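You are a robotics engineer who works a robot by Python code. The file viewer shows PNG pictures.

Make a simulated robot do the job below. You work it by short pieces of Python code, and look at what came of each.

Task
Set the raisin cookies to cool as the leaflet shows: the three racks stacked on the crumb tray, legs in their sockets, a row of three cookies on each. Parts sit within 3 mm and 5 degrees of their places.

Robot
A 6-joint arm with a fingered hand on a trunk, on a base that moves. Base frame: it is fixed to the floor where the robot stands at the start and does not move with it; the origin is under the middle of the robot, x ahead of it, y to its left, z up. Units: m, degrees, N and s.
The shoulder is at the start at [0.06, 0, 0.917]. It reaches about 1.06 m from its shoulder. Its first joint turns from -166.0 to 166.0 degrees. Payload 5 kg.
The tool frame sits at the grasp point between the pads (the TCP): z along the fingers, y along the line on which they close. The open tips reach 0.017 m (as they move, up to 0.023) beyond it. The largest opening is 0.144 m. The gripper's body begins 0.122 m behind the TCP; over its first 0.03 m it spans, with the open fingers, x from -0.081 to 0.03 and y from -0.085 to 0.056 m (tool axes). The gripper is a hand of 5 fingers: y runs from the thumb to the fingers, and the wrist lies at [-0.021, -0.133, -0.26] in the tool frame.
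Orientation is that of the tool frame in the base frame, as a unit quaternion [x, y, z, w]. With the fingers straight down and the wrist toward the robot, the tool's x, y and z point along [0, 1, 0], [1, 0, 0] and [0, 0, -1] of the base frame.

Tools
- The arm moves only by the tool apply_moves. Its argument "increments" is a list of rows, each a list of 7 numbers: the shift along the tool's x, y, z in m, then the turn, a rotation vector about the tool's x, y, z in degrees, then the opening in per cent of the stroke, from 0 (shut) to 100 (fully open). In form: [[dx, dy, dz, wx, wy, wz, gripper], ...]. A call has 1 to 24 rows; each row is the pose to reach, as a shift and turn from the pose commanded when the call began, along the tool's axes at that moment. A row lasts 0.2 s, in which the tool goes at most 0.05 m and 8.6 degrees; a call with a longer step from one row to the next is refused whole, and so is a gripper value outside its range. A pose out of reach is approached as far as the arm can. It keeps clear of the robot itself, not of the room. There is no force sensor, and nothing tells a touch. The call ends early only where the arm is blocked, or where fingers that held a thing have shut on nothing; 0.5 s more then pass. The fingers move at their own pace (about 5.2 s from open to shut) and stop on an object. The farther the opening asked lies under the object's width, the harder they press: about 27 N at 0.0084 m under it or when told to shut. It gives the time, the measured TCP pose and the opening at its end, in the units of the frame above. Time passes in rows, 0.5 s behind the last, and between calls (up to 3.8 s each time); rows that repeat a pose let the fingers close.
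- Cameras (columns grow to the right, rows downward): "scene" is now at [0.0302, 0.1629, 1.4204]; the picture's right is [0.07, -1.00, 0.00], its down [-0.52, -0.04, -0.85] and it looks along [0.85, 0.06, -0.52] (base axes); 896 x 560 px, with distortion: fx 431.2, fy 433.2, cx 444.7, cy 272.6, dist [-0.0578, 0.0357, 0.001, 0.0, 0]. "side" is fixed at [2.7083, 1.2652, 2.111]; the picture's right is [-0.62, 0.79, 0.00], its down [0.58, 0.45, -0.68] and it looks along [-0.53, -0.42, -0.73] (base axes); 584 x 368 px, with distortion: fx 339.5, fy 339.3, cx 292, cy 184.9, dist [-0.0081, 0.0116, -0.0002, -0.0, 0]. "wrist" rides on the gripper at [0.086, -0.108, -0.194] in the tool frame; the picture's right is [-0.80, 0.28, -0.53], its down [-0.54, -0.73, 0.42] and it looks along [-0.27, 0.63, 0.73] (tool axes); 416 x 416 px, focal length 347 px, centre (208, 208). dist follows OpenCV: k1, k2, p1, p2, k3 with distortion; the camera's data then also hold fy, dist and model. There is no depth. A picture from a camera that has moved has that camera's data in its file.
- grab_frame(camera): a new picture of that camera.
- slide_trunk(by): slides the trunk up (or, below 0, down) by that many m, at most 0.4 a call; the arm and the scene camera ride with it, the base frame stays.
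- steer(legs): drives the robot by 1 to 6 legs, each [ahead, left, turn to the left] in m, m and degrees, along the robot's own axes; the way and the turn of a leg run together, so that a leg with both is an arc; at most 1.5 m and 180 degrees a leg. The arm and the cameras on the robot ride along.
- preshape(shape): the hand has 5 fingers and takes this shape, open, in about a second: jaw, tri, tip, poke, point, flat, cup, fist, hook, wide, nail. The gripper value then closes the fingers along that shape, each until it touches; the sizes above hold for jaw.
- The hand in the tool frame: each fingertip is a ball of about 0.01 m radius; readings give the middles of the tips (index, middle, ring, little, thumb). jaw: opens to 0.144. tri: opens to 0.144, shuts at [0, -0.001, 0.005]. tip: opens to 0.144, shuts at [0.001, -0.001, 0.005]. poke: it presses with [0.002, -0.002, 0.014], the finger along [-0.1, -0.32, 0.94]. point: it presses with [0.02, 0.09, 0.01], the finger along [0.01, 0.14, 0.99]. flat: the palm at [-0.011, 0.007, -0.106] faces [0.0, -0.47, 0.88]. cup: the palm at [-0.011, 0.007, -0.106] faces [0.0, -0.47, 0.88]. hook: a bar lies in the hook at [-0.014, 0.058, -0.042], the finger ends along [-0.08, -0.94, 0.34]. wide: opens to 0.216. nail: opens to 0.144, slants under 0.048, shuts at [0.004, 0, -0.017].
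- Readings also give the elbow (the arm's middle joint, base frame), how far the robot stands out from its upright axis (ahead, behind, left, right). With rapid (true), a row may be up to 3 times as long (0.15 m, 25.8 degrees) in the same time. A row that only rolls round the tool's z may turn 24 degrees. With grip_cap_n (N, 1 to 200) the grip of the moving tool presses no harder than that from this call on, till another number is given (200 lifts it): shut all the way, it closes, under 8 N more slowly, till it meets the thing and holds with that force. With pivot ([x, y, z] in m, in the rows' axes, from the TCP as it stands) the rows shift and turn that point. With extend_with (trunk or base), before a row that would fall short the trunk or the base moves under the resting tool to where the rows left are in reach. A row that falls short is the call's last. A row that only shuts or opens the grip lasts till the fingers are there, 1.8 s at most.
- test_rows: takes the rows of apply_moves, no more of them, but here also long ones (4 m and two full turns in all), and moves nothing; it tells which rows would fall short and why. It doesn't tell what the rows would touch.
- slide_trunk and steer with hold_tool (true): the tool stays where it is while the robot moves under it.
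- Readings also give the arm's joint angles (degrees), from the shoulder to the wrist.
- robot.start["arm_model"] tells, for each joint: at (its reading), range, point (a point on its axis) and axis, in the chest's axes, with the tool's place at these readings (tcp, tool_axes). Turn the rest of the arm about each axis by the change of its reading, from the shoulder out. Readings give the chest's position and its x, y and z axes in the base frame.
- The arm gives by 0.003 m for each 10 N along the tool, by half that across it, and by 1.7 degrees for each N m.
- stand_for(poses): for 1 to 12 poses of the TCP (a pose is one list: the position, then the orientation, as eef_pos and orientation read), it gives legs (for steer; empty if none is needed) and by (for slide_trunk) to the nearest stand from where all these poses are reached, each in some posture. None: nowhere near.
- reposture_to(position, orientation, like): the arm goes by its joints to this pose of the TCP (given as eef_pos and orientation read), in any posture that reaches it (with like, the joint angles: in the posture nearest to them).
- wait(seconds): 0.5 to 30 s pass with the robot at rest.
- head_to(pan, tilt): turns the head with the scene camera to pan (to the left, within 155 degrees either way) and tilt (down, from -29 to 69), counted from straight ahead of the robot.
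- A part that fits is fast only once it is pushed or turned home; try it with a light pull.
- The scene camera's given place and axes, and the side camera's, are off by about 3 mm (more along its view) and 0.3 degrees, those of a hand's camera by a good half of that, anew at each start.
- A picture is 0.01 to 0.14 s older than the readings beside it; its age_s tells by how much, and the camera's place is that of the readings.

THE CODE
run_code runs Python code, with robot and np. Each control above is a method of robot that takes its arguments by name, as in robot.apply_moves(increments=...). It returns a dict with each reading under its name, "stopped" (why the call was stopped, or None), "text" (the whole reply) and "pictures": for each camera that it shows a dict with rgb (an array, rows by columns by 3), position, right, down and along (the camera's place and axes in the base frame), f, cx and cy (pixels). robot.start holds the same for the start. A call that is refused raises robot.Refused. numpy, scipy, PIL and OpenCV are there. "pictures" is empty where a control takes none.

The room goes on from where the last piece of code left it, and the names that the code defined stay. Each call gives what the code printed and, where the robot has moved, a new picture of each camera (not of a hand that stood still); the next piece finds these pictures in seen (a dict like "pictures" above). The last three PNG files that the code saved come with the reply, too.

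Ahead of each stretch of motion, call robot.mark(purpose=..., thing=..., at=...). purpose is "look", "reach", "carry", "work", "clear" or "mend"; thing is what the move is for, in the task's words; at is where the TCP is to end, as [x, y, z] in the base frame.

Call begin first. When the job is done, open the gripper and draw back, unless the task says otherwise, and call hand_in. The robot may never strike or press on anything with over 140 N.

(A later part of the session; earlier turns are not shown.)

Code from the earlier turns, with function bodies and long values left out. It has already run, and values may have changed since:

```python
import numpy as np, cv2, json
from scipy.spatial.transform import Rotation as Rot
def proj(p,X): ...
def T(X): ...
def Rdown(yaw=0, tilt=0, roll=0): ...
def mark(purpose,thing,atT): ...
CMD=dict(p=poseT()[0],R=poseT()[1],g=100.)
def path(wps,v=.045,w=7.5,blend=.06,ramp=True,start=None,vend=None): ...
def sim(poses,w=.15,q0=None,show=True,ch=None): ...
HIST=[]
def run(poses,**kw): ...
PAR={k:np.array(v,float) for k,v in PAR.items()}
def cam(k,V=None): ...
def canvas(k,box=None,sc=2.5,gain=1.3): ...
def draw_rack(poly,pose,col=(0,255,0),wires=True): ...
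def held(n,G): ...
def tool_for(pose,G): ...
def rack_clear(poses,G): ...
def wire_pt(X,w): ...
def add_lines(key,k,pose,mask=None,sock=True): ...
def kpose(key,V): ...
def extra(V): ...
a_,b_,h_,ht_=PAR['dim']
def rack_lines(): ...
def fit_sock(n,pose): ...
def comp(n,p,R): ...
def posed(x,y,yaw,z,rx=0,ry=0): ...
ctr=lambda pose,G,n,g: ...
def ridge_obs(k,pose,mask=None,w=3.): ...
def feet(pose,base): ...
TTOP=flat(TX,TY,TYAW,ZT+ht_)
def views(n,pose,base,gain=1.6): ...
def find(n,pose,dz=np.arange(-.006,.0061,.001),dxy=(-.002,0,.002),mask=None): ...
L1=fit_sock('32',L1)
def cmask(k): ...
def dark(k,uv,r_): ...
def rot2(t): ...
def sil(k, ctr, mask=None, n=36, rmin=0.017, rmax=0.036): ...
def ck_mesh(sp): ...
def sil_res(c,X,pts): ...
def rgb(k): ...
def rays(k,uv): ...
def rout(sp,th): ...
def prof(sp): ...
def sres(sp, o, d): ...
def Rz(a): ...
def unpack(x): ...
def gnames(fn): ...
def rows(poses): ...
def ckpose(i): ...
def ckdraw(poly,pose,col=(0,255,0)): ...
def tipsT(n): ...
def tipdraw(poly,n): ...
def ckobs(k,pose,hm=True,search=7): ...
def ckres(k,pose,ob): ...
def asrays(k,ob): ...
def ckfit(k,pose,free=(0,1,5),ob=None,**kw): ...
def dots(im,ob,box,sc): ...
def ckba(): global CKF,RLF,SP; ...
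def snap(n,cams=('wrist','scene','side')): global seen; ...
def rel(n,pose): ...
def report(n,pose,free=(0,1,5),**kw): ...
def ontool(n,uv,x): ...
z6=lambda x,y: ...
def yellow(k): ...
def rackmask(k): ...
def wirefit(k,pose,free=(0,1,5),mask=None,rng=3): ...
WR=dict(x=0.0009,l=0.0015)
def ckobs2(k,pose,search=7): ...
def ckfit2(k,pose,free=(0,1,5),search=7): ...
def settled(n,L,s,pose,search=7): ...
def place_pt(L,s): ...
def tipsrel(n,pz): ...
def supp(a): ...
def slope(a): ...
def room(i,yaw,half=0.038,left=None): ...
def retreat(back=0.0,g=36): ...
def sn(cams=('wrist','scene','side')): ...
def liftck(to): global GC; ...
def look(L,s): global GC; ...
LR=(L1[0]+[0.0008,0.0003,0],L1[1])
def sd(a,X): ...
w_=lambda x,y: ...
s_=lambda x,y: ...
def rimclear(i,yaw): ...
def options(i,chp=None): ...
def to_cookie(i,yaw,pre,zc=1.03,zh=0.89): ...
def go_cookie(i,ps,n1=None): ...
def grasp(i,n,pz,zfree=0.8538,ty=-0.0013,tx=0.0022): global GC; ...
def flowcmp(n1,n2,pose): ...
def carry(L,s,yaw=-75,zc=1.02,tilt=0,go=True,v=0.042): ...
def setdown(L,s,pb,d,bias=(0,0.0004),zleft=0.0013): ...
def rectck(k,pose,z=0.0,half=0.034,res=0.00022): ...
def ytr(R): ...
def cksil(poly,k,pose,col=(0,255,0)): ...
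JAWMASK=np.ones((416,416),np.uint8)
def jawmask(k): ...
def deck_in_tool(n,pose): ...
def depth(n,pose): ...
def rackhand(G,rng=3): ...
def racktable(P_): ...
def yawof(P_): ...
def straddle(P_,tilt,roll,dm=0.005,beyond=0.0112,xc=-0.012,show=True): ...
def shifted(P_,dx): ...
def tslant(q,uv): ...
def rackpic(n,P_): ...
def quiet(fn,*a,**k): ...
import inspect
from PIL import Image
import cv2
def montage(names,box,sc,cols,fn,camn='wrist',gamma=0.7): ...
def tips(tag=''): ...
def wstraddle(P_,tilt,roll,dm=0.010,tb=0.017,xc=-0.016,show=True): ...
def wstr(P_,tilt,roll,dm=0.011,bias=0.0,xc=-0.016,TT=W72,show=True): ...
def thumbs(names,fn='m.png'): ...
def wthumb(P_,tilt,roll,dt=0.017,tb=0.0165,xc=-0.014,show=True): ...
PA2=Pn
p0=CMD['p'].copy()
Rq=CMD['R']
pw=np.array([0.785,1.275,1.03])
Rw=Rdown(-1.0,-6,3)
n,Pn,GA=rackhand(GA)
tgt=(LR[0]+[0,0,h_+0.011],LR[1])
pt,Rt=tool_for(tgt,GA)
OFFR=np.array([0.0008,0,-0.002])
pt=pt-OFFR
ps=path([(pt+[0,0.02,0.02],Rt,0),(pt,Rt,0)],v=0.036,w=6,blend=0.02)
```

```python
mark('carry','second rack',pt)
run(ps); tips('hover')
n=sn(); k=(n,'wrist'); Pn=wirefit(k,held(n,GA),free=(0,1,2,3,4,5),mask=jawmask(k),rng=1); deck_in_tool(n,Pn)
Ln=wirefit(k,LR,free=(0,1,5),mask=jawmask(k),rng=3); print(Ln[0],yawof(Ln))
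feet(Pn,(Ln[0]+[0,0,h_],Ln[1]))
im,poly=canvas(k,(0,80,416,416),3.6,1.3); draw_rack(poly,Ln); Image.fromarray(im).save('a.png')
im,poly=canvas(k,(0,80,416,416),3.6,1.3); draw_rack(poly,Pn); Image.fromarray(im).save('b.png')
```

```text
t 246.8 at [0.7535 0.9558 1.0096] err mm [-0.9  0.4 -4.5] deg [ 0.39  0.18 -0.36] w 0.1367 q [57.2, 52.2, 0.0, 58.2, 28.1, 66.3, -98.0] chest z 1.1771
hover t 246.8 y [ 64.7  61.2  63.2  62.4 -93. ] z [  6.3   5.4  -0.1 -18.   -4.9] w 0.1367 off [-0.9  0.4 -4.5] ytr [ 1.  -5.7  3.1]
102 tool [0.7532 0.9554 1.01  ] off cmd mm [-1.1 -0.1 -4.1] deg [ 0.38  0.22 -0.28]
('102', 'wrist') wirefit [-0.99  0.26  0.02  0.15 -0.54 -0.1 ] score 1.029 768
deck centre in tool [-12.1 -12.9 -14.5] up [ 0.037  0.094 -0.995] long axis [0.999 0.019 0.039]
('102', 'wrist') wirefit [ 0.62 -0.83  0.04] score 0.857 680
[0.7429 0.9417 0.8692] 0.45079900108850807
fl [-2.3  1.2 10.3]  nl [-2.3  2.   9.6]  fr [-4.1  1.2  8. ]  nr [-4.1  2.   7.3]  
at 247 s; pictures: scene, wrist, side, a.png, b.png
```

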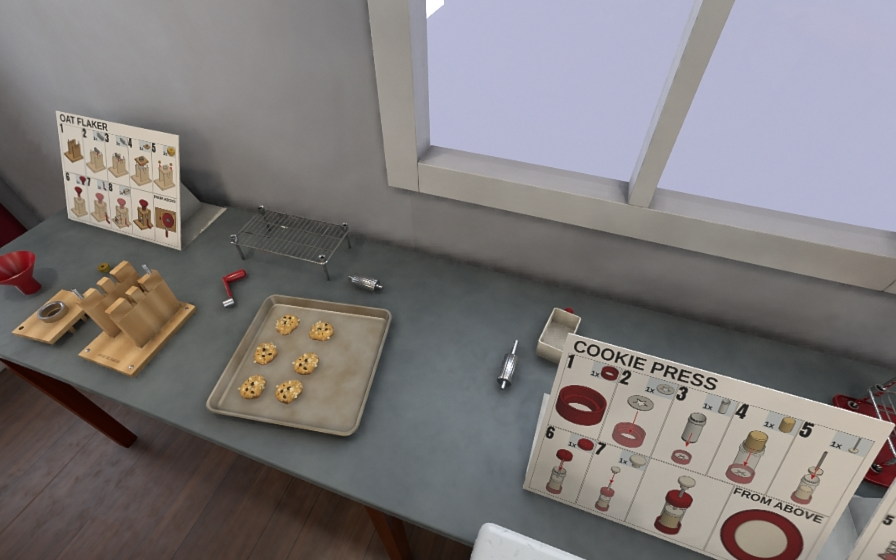

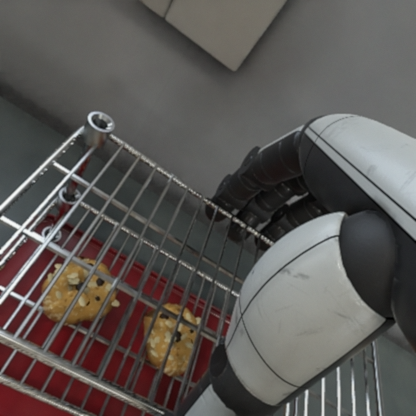

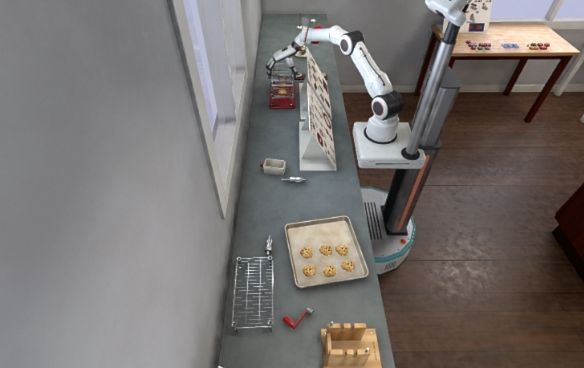

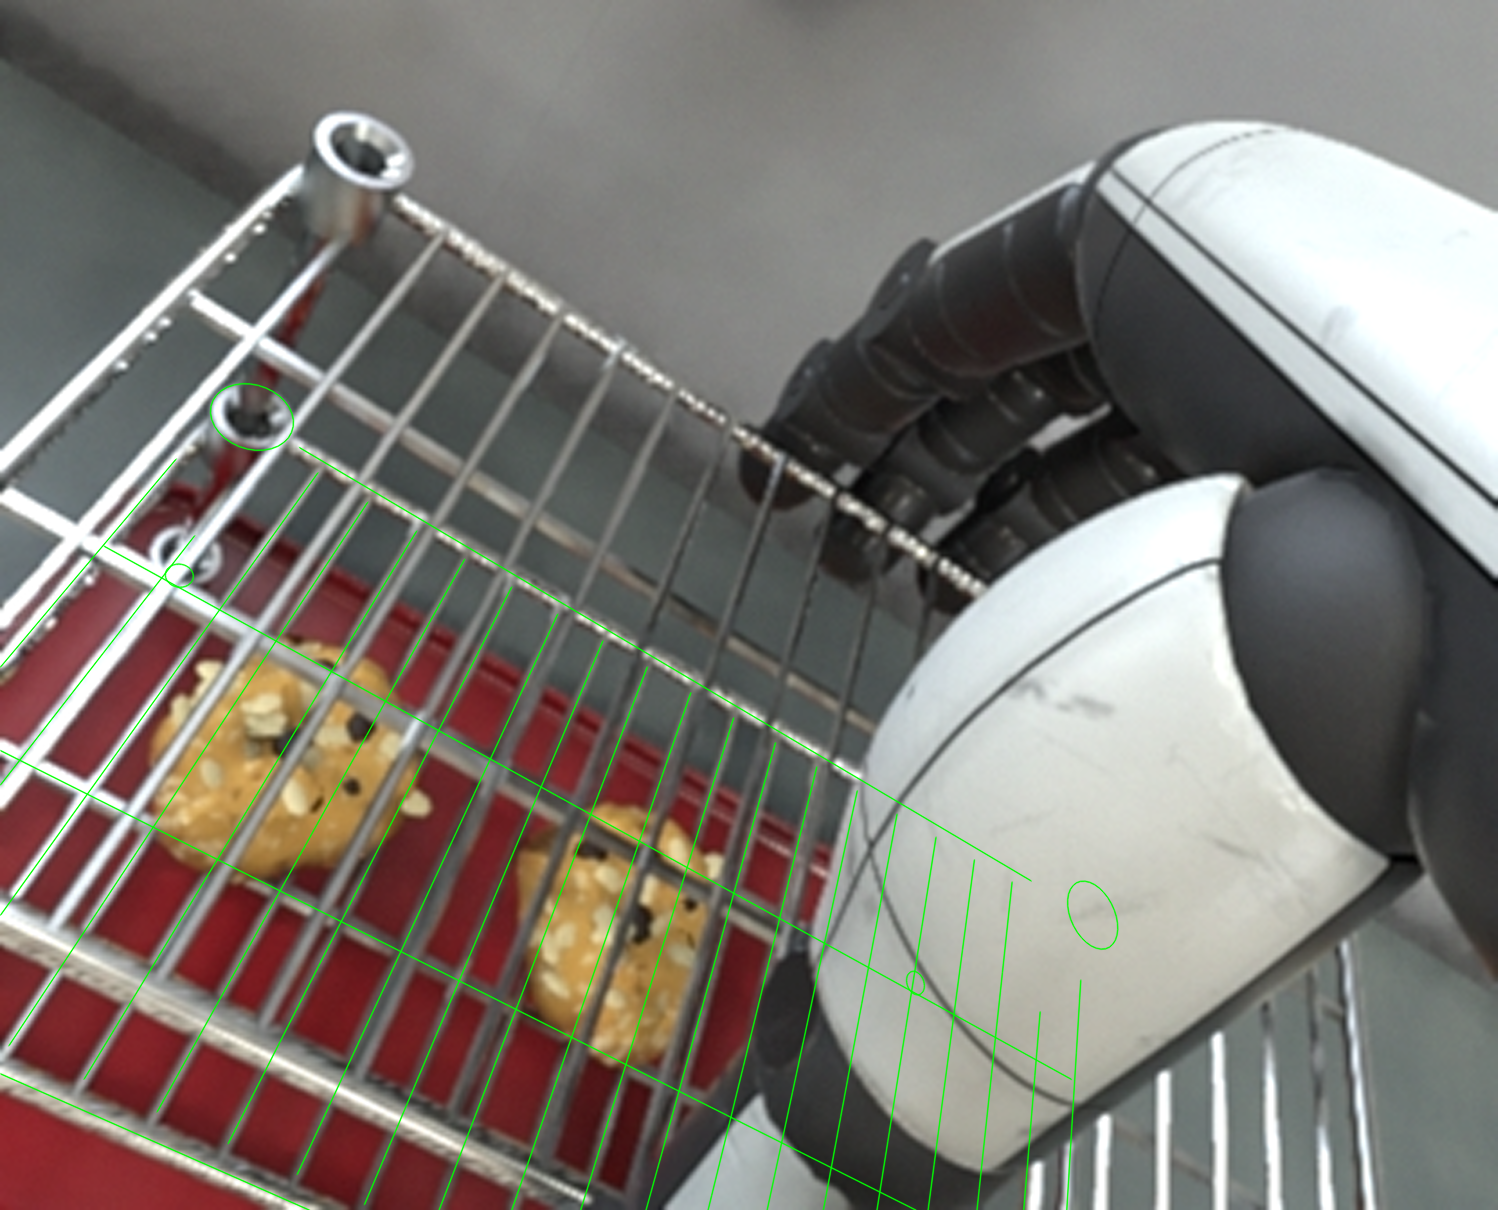

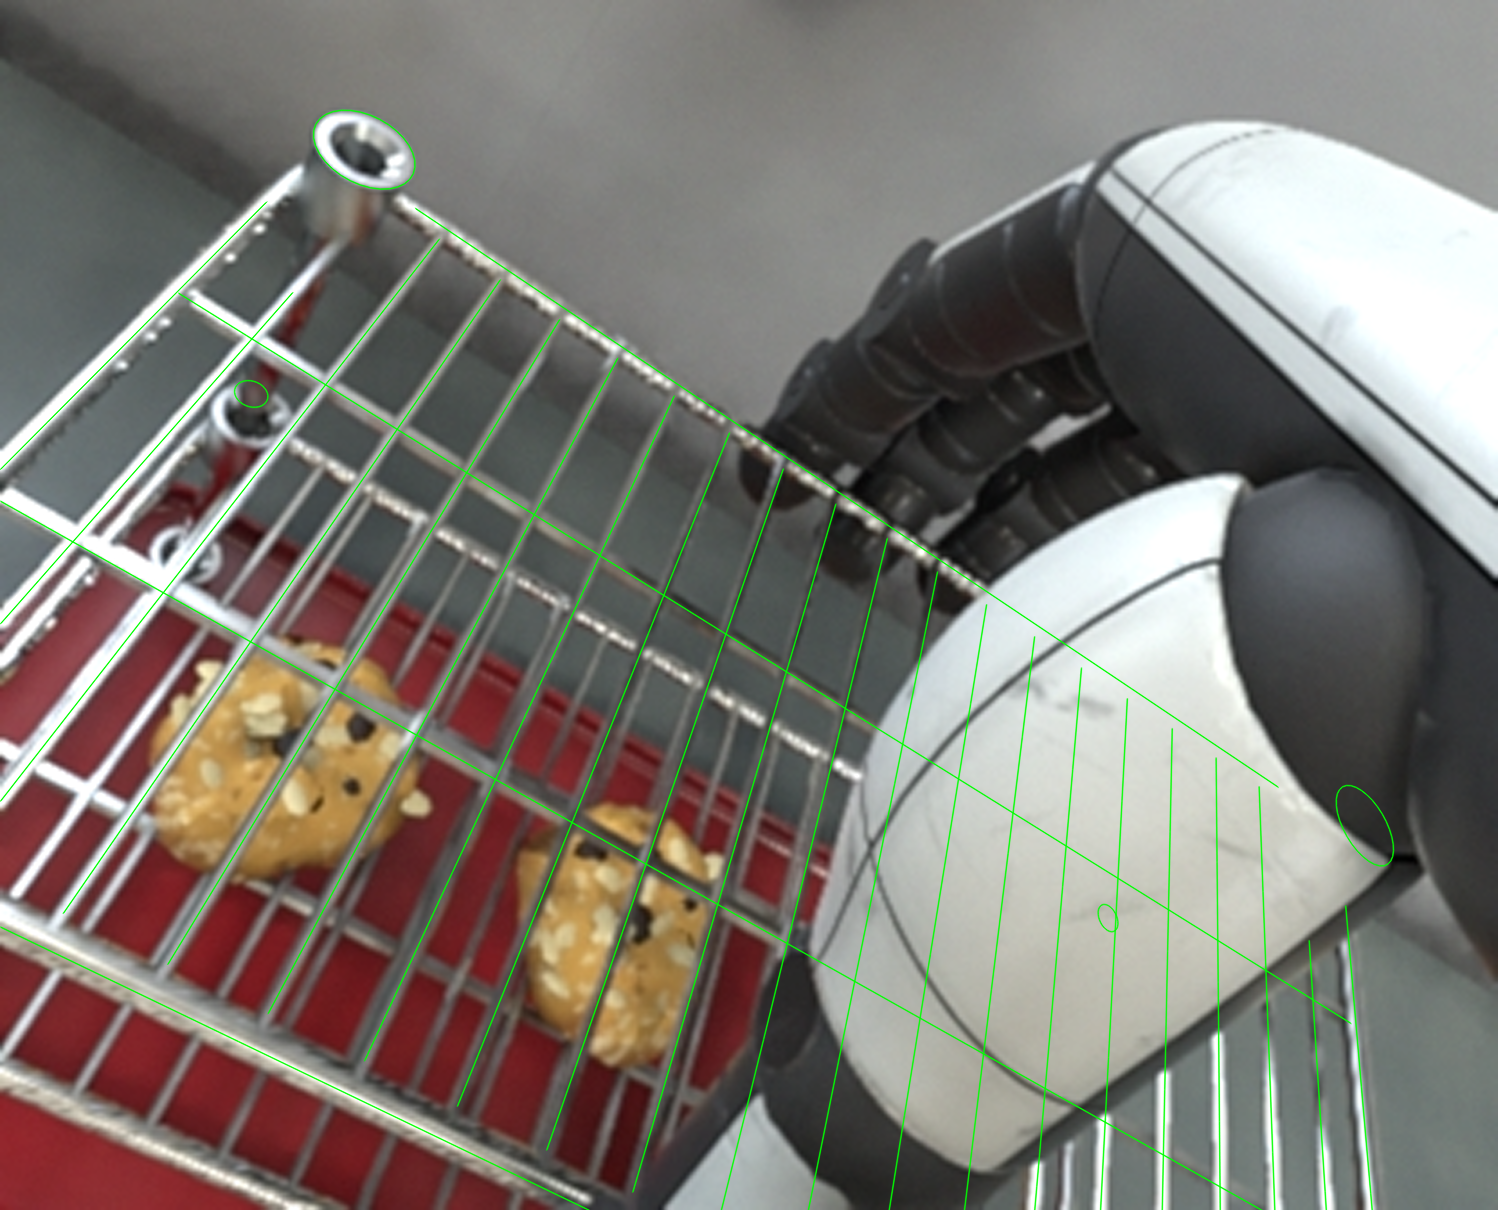

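```python
def wiremask(k,pose,extra=1.5):
    c=cam(k); m=np.zeros((416*4,416*4),np.uint8); o=np.array(c['position'])
    for u,v,t in rack_lines():
        X=pose[0]+np.linspace(u,v,12)@pose[1].T; U=proj(c,X); d=np.linalg.norm(X-o,axis=1)
        r_=WR.get(t,0.0025) if t!='rim' else 0.0025
        for i in range(11):
            if np.abs(U[i:i+2]).max()<2000: cv2.line(m,tuple(np.round((U[i]+.5)*4).astype(int)),tuple(np.round((U[i+1]+.5)*4).astype(int)),255,int(round(2*4*(347*r_/d[i]+extra))))
    return cv2.resize(m,(416,416),interpolation=cv2.INTER_AREA)>127
def both(n,G,Lg):
    k=(n,'wrist'); Pg=held(n,G)
    Ln=wirefit(k,Lg,free=(0,1,5),mask=jawmask(k)&~wiremask(k,Pg,2.5),rng=3)
    mk=(JAWMASK>0)&~wiremask(k,Ln,2.5)
    P3=wirefit(k,Pg,free=(0,1,5),mask=mk,rng=1.5); P6=wirefit(k,P3,free=(0,1,2,3,4,5),mask=mk,rng=0)
    top=(Ln[0]+[0,0,h_],Ln[1]); print('lower',Ln[0],round(yawof(Ln),2))
    for q in (Pg,P3,P6): feet(q,top)
    return Ln,P3,P6
Ln,P3,P6=both(n,GA,LR)
im,poly=canvas(k,(30,95,150,255),7,1.4); draw_rack(poly,Ln,wires=False); draw_rack(poly,P3,col=(255,255,0),wires=False)
im0,_=canvas(k,(30,95,150,255),7,1.4)
Image.fromarray(np.hstack([im0,im])).save('a.png')
```

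```text
('102', 'wrist') wirefit [ 0.65 -0.81  0.06] score 0.979 410
('102', 'wrist') wirefit [-1.05  0.35 -0.28] score 1.122 601
('102', 'wrist') wirefit [-0.31 -0.04  0.15  0.11 -0.71  0.06] score 1.115 603
lower [0.7429 0.9417 0.8692] 0.47
fl [-2.1  0.8  9.5]  nl [-2.1  1.5 10. ]  fr [-3.6  0.8  7.8]  nr [-3.6  1.5  8.3]  
fl [-2.7  0.9  9.5]  nl [-2.7  2.2 10. ]  fr [-5.4  0.9  7.8]  nr [-5.4  2.2  8.3]  
fl [-2.3  1.  10.4]  nl [-2.3  2.2  9.4]  fr [-4.7  1.   8.3]  nr [-4.7  2.2  7.2]
at 247 s; pictures: a.png
```

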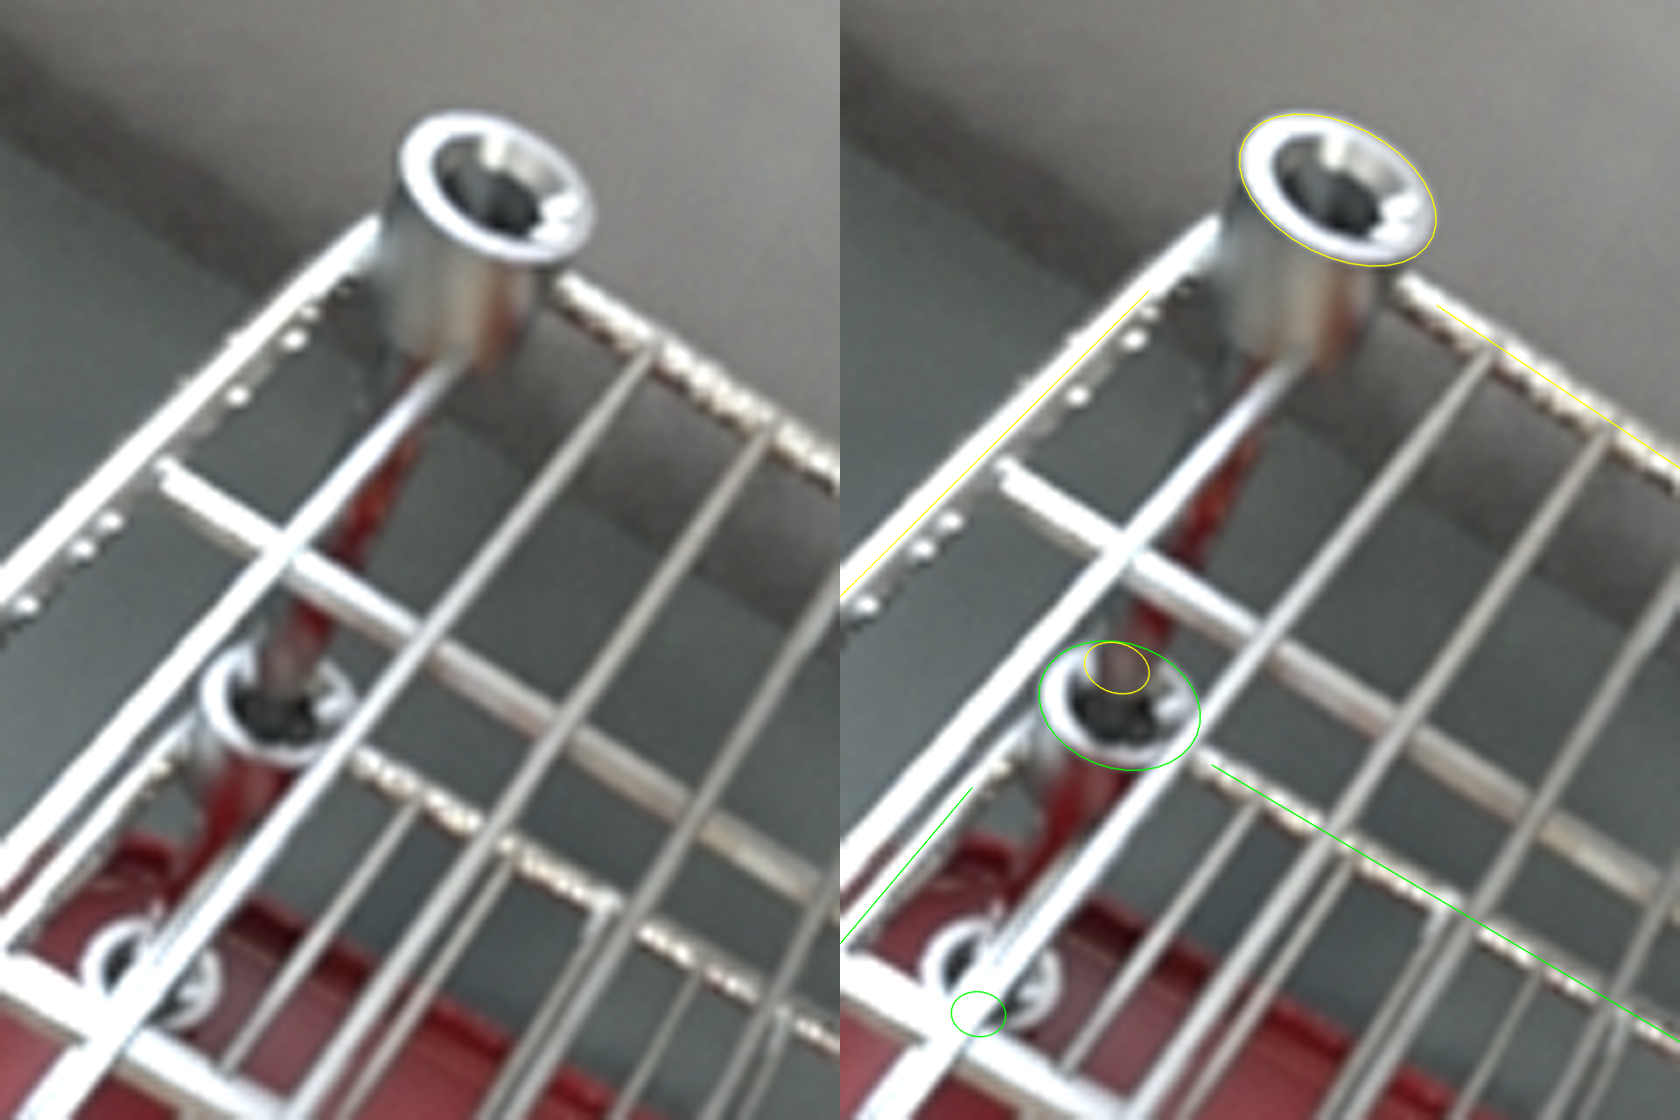

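```python
GA=rel(n,P6)
def to_sock(n,G,Ln,dz):
    return comp(n,*tool_for((Ln[0]+[0,0,h_+dz],Ln[1]),G))
ps=[to_sock(n,GA,Ln,0.005)+(0,),to_sock(n,GA,Ln,0.0015)+(0,)]
print(ps[-1][0]-CMD['p'],ytr(ps[-1][1]))
mark('carry','second rack',to_sock(n,GA,Ln,-0.011)[0])
run(ps); tips('mouth')
n=sn(); k=(n,'wrist'); Ln,P3,P6=both(n,GA,Ln)
im,poly=canvas(k,(30,95,150,255),6,1.4); draw_rack(poly,Ln,wires=False); draw_rack(poly,P6,col=(255,255,0),wires=False)
im0,_=canvas(k,(30,95,150,255),6,1.4)
Image.fromarray(np.hstack([im0,im])).save('a.png')
```

```text
[ 0.0039 -0.001  -0.0076] [ 2.  -5.4  2.2]
t 248.3 at [0.7589 0.9554 1.003 ] err mm [ 0.7  0.9 -3.5] deg [ 0.22 -0.   -0.1 ] w 0.1367 q [56.7, 53.6, 0.0, 56.6, 27.6, 66.3, -98.2] chest z 1.177
mouth t 248.3 y [ 66.2  61.2  63.2  62.4 -94.5] z [  6.    5.4  -0.1 -18.   -5.2] w 0.1367 off [ 0.7  0.9 -3.5] ytr [ 1.9 -5.4  2.4]
103 tool [0.7588 0.9559 1.003 ] off cmd mm [ 0.6  1.4 -3.5] deg [ 0.29  0.04 -0.07]
('103', 'wrist') wirefit [ 0.13  1.23 -0.1 ] score 1.118 411
('103', 'wrist') wirefit [ 0.1   0.18 -0.12] score 1.078 625
('103', 'wrist') wirefit [ 0.01 -0.01 -0.06 -0.01 -0.02 -0.  ] score 1.088 616
lower [0.743  0.943  0.8692] 0.37
fl [1.2 0.4 2.1]  nl [ 1.2 -0.2  1.7]  fr [2.5 0.5 2.5]  nr [ 2.5 -0.2  2.1]  
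fl [1.5 0.5 2.1]  nl [1.5 0.1 1.7]  fr [2.3 0.5 2.5]  nr [2.3 0.1 2.1]  
fl [1.5 0.5 2. ]  nl [1.5 0.1 1.6]  fr [2.3 0.5 2.4]  nr [2.3 0.1 2. ]
at 248 s; pictures: scene, wrist, side, a.png
```

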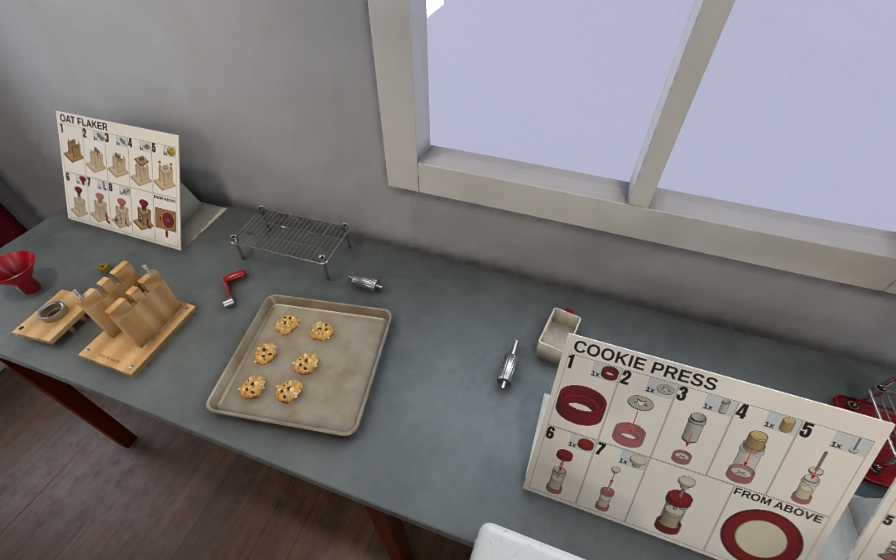

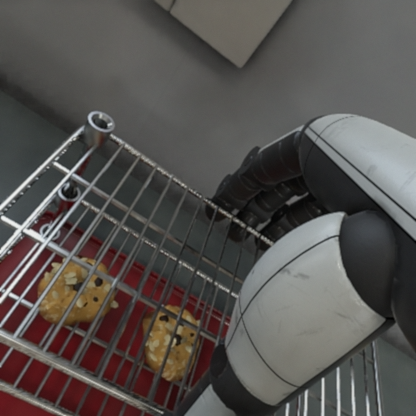

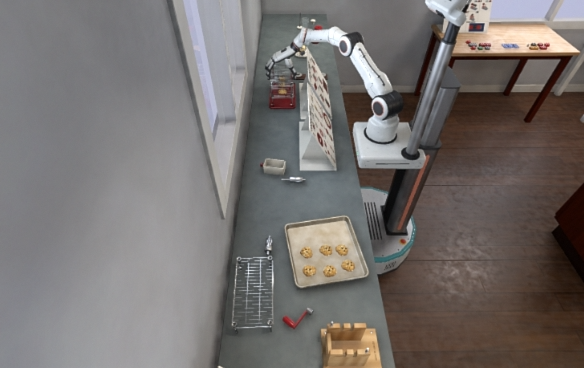

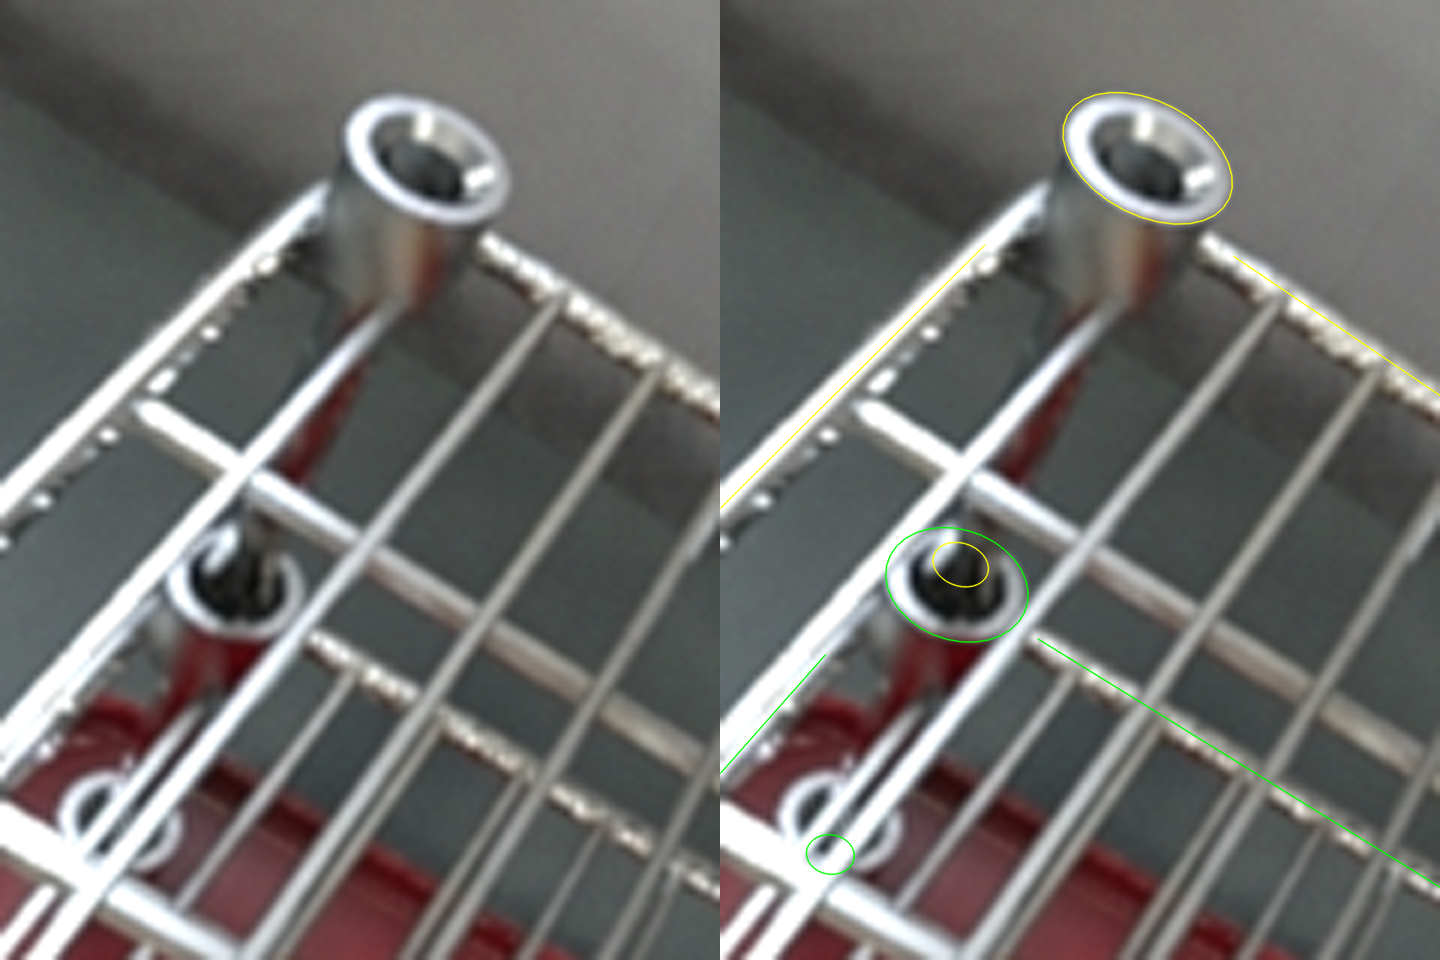

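```python
GA=rel(n,P6); p0=CMD['p'].copy(); Rq=Rot.from_euler('z',-0.1,degrees=True).as_matrix()@CMD['R']
run([(p0+[-0.0013,-0.0002,dz],Rq,0) for dz in (-0.003,-0.008,-0.0135)]); tips('seated')
n=sn(); k=(n,'wrist'); Ln,P3,P6=both(n,GA,Ln); deck_in_tool(n,P6)
im,poly=canvas(k,(30,95,150,255),6,1.4); draw_rack(poly,Ln,wires=False); draw_rack(poly,P6,col=(255,255,0),wires=False)
im0,_=canvas(k,(30,95,150,255),6,1.4)
Image.fromarray(np.hstack([im0,im])).save('a.png')
```

```text
t 249.2 at [0.7577 0.9539 0.9935] err mm [ 0.8 -0.4  0.5] deg [ 0.23  0.   -0.26] w 0.1367 q [56.9, 54.2, 0.0, 57.2, 28.7, 65.1, -99.0] chest z 1.1771
seated t 249.2 y [ 64.9  61.2  64.4  62.4 -94.5] z [  5.6   5.4  -0.2 -18.   -5.2] w 0.1367 off [ 0.8 -0.4  0.5] ytr [ 1.6 -5.4  2.4]
104 tool [0.7562 0.9554 0.993 ] off cmd mm [-0.7  1.2  0. ] deg [ 0.16 -0.09 -0.06]
('104', 'wrist') wirefit [-0.82  0.67  0.03] score 1.015 447
('104', 'wrist') wirefit [ 0.46  0.21 -0.05] score 1.062 576
('104', 'wrist') wirefit [-0.12  0.    0.19  0.13  0.12  0.  ] score 1.074 585
lower [0.7422 0.9436 0.8692] 0.4
fl [ 0.1 -0.8 -8.2]  nl [ 0.1 -0.9 -8.9]  fr [ 0.4 -0.8 -7.2]  nr [ 0.4 -0.9 -7.9]  
fl [ 0.7 -0.6 -8.2]  nl [ 0.7 -0.7 -8.9]  fr [ 0.7 -0.6 -7.2]  nr [ 0.7 -0.7 -7.9]  
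fl [ 0.4 -0.5 -7.9]  nl [ 0.4 -0.5 -8.3]  fr [ 0.5 -0.5 -7.5]  nr [ 0.5 -0.5 -7.9]  
deck centre in tool [-11.6 -12.9 -14.6] up [ 0.036  0.092 -0.995] long axis [0.999 0.025 0.038]
at 249 s; pictures: scene, wrist, side, a.png
```

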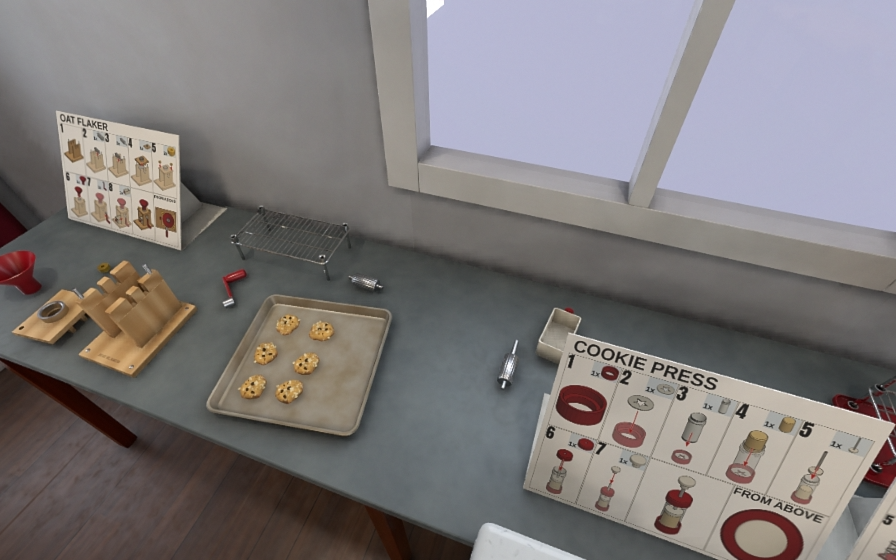

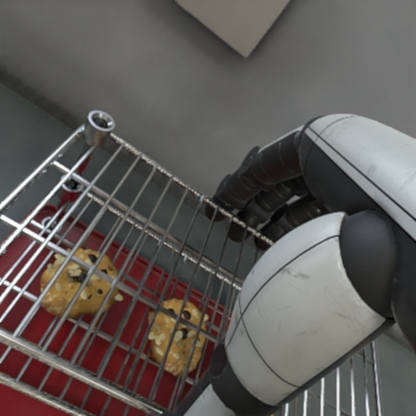

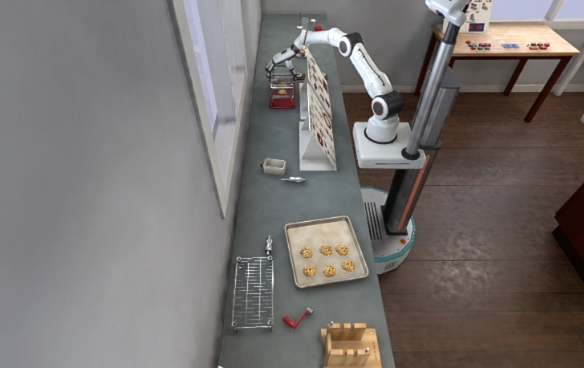

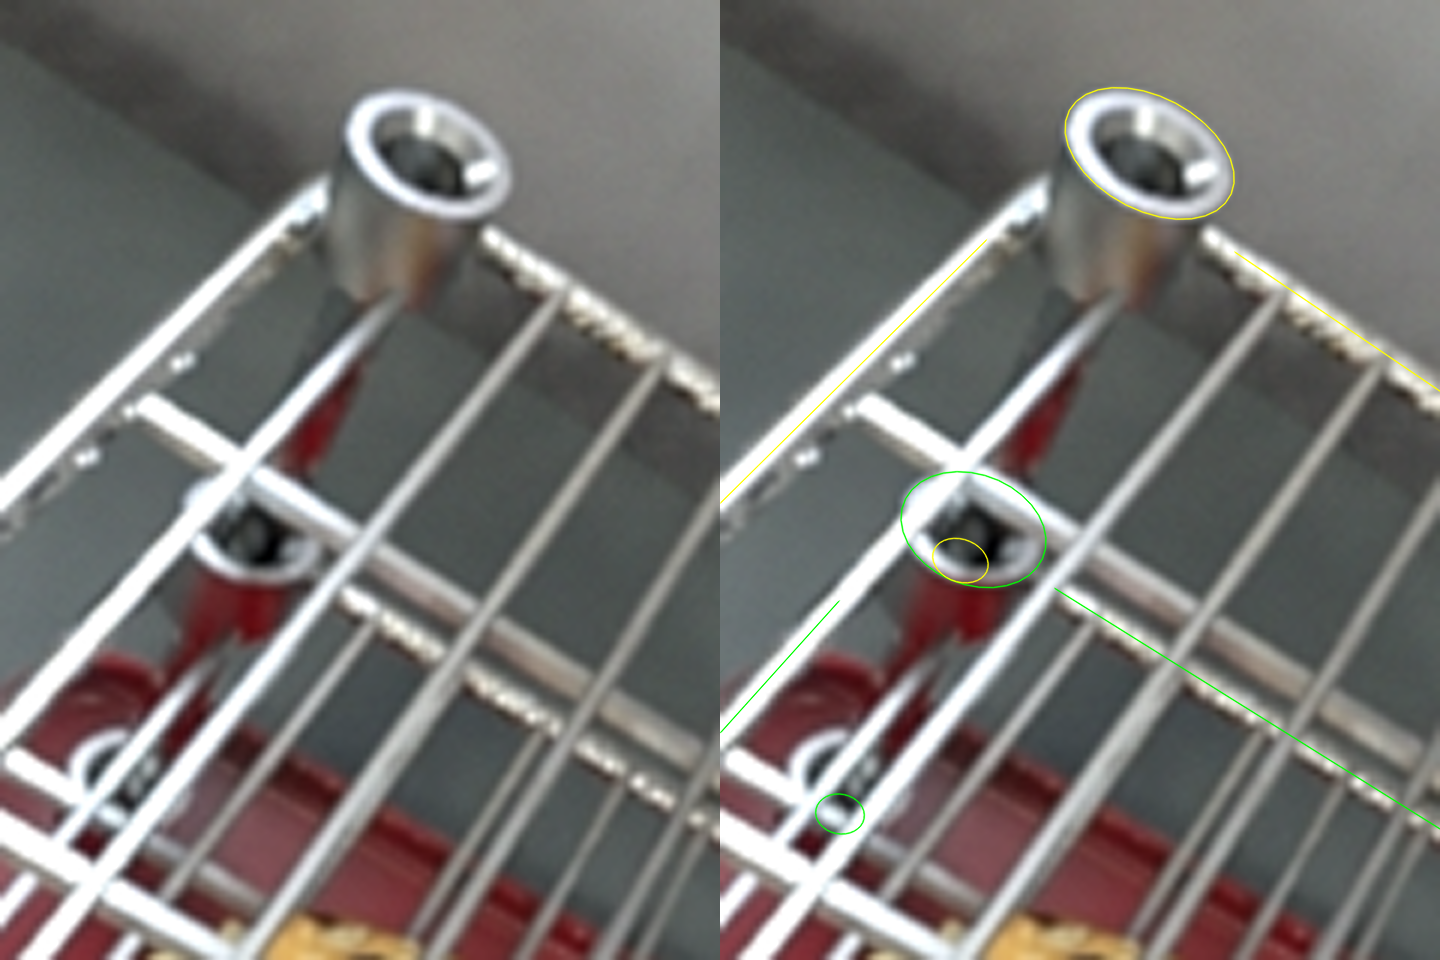

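```python
print(TTOP, LR[0], L1[0] if isinstance(L1,tuple) else L1, PAR)
for h in HIST:
    if 80<h[2]['t']<88: print(h[2]['t'],np.round(h[0],4),np.round(T(np.array(h[2]['eef_pos'])),4))
# socket interior, close-ups
ims=[]
for q,box in [('92',(0,215,50,265)),('104',(75,98,125,148)),('13',(55,105,105,155))]:
    im,_=canvas((q,'wrist'),box,12,1.3); ims.append(im)
Image.fromarray(np.hstack(ims)).save('a.png')
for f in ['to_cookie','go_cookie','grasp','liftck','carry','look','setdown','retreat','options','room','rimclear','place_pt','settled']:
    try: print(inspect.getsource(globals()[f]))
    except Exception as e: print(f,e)
```

```text
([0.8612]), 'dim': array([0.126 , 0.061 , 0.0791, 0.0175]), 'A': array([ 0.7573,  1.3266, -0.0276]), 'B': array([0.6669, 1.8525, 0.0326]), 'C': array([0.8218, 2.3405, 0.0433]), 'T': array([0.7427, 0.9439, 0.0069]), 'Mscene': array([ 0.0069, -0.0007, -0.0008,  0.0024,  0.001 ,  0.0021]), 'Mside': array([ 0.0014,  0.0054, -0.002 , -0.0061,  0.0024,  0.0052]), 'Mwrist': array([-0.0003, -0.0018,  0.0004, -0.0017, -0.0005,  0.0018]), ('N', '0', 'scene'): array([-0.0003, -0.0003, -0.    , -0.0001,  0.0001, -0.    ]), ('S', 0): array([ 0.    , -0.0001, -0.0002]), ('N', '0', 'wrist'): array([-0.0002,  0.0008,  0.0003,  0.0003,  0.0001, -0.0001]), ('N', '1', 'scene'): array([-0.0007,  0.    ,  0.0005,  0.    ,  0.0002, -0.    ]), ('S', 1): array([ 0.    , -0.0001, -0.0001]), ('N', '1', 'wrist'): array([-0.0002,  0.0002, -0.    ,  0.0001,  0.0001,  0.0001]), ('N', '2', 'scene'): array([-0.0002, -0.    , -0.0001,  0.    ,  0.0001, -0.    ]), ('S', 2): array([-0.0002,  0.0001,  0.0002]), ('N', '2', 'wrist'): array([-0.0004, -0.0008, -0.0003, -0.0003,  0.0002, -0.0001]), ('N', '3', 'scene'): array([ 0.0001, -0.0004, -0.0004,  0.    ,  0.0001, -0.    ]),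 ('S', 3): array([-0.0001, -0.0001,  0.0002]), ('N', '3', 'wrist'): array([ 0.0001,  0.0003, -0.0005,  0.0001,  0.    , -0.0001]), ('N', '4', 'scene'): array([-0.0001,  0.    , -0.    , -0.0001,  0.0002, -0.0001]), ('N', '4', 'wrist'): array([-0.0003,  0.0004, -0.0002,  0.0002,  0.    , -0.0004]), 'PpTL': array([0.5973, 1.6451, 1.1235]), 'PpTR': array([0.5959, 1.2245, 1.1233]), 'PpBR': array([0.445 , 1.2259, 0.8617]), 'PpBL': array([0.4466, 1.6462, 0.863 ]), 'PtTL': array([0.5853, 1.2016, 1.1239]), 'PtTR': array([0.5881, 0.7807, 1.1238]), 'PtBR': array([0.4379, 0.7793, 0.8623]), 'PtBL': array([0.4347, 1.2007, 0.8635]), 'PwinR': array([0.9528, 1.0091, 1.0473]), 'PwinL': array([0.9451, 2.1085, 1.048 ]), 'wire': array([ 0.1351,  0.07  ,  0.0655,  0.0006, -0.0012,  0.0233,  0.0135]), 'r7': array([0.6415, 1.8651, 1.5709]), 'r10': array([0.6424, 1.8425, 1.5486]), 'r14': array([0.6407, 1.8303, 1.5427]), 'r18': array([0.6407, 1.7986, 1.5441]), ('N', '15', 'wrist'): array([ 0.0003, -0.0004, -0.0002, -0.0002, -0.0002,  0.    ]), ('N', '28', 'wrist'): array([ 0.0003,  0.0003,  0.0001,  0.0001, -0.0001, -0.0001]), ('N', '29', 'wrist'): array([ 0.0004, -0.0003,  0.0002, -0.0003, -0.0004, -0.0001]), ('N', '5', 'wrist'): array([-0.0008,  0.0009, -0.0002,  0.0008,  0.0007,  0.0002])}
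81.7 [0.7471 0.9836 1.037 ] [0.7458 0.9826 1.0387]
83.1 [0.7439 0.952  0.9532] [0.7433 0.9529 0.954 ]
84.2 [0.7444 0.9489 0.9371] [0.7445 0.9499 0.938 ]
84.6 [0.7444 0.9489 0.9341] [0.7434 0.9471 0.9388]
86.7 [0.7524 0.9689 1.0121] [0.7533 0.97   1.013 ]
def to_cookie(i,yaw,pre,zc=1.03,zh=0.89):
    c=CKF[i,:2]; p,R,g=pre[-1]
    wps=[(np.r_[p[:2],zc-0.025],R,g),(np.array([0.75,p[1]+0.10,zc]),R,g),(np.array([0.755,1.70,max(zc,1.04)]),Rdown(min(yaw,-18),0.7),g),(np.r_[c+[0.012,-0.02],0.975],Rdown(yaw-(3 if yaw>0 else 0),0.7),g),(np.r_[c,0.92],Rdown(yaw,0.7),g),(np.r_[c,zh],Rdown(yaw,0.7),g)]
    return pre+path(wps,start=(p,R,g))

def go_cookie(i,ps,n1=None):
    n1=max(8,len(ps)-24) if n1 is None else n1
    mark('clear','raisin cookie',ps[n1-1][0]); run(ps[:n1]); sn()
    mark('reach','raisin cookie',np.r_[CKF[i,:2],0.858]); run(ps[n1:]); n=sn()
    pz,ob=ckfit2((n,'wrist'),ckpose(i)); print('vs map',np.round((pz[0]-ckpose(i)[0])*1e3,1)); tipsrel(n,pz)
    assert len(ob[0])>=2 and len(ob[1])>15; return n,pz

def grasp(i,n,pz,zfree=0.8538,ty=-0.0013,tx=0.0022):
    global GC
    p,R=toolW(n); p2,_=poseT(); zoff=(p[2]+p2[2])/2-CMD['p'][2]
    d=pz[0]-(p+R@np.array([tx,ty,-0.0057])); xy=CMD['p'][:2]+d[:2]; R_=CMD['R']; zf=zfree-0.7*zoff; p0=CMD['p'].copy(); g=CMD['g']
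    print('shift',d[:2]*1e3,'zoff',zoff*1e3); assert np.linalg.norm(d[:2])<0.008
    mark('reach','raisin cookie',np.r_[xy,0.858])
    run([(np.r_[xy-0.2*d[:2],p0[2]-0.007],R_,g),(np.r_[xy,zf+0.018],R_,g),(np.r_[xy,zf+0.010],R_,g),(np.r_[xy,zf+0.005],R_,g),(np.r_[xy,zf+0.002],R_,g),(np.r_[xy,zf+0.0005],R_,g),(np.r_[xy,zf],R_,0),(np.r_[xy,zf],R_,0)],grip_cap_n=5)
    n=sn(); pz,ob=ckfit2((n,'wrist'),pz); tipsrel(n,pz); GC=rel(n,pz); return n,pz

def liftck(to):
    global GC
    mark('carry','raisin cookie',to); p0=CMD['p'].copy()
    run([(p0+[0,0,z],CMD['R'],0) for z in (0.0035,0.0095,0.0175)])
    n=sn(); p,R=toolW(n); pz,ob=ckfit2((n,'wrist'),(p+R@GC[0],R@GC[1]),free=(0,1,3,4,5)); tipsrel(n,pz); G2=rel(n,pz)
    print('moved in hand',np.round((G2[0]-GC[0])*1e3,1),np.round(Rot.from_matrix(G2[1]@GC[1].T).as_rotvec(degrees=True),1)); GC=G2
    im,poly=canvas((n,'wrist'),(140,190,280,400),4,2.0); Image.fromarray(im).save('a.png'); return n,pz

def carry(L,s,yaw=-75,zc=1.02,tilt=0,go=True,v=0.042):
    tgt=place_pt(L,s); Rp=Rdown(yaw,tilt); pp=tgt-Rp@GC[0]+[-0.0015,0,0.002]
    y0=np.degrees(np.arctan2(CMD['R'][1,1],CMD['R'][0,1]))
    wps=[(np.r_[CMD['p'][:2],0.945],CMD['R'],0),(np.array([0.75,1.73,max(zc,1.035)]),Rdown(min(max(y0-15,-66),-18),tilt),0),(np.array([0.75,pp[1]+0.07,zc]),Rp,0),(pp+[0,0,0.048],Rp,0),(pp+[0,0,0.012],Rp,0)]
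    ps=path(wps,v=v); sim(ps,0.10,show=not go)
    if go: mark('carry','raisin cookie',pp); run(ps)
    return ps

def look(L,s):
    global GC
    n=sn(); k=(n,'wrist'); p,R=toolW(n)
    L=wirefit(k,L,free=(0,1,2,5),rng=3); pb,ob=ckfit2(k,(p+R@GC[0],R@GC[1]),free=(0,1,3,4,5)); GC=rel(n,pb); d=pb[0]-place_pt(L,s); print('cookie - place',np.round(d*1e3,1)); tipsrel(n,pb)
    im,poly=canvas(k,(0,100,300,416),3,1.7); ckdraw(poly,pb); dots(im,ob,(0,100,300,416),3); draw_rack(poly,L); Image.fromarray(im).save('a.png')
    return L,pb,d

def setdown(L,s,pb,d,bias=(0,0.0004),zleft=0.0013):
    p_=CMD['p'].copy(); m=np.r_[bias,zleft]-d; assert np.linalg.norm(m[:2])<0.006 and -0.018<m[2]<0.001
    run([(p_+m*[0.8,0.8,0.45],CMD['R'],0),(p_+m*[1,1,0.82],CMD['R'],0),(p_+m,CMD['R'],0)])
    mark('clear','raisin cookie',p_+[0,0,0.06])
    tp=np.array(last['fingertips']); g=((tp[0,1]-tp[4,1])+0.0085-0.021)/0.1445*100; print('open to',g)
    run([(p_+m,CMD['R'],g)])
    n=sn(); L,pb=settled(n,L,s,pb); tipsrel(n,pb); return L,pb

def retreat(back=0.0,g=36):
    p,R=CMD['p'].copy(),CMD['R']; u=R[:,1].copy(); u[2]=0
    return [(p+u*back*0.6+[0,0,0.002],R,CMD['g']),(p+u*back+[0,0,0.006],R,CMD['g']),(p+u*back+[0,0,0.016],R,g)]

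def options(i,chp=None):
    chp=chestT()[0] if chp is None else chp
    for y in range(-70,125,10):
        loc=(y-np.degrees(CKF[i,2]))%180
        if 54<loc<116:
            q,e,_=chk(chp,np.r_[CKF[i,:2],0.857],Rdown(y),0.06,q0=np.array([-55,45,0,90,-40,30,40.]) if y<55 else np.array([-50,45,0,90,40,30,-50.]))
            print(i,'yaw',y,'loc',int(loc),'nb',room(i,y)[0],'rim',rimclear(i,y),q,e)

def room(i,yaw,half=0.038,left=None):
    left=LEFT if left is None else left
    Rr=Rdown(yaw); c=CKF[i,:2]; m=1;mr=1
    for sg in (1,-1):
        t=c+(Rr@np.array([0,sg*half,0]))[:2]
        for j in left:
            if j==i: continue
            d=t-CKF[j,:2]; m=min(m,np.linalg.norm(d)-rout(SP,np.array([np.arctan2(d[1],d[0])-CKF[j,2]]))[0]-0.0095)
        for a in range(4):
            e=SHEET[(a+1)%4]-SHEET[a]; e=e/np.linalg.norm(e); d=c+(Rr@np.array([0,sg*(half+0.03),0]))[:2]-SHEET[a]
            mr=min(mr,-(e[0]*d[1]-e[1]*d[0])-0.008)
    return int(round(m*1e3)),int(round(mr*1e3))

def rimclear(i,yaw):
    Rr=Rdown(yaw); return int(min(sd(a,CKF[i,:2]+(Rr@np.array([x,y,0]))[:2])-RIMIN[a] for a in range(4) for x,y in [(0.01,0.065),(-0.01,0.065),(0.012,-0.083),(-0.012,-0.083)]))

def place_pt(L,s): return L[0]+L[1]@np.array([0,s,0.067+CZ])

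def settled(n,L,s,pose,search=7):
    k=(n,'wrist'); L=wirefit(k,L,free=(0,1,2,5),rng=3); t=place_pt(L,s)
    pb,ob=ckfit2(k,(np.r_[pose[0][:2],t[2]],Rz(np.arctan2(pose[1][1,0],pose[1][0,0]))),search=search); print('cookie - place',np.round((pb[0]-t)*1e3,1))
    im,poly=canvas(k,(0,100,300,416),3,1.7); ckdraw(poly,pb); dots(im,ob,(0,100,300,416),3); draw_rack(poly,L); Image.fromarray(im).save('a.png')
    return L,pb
at 249 s; pictures: a.png
```

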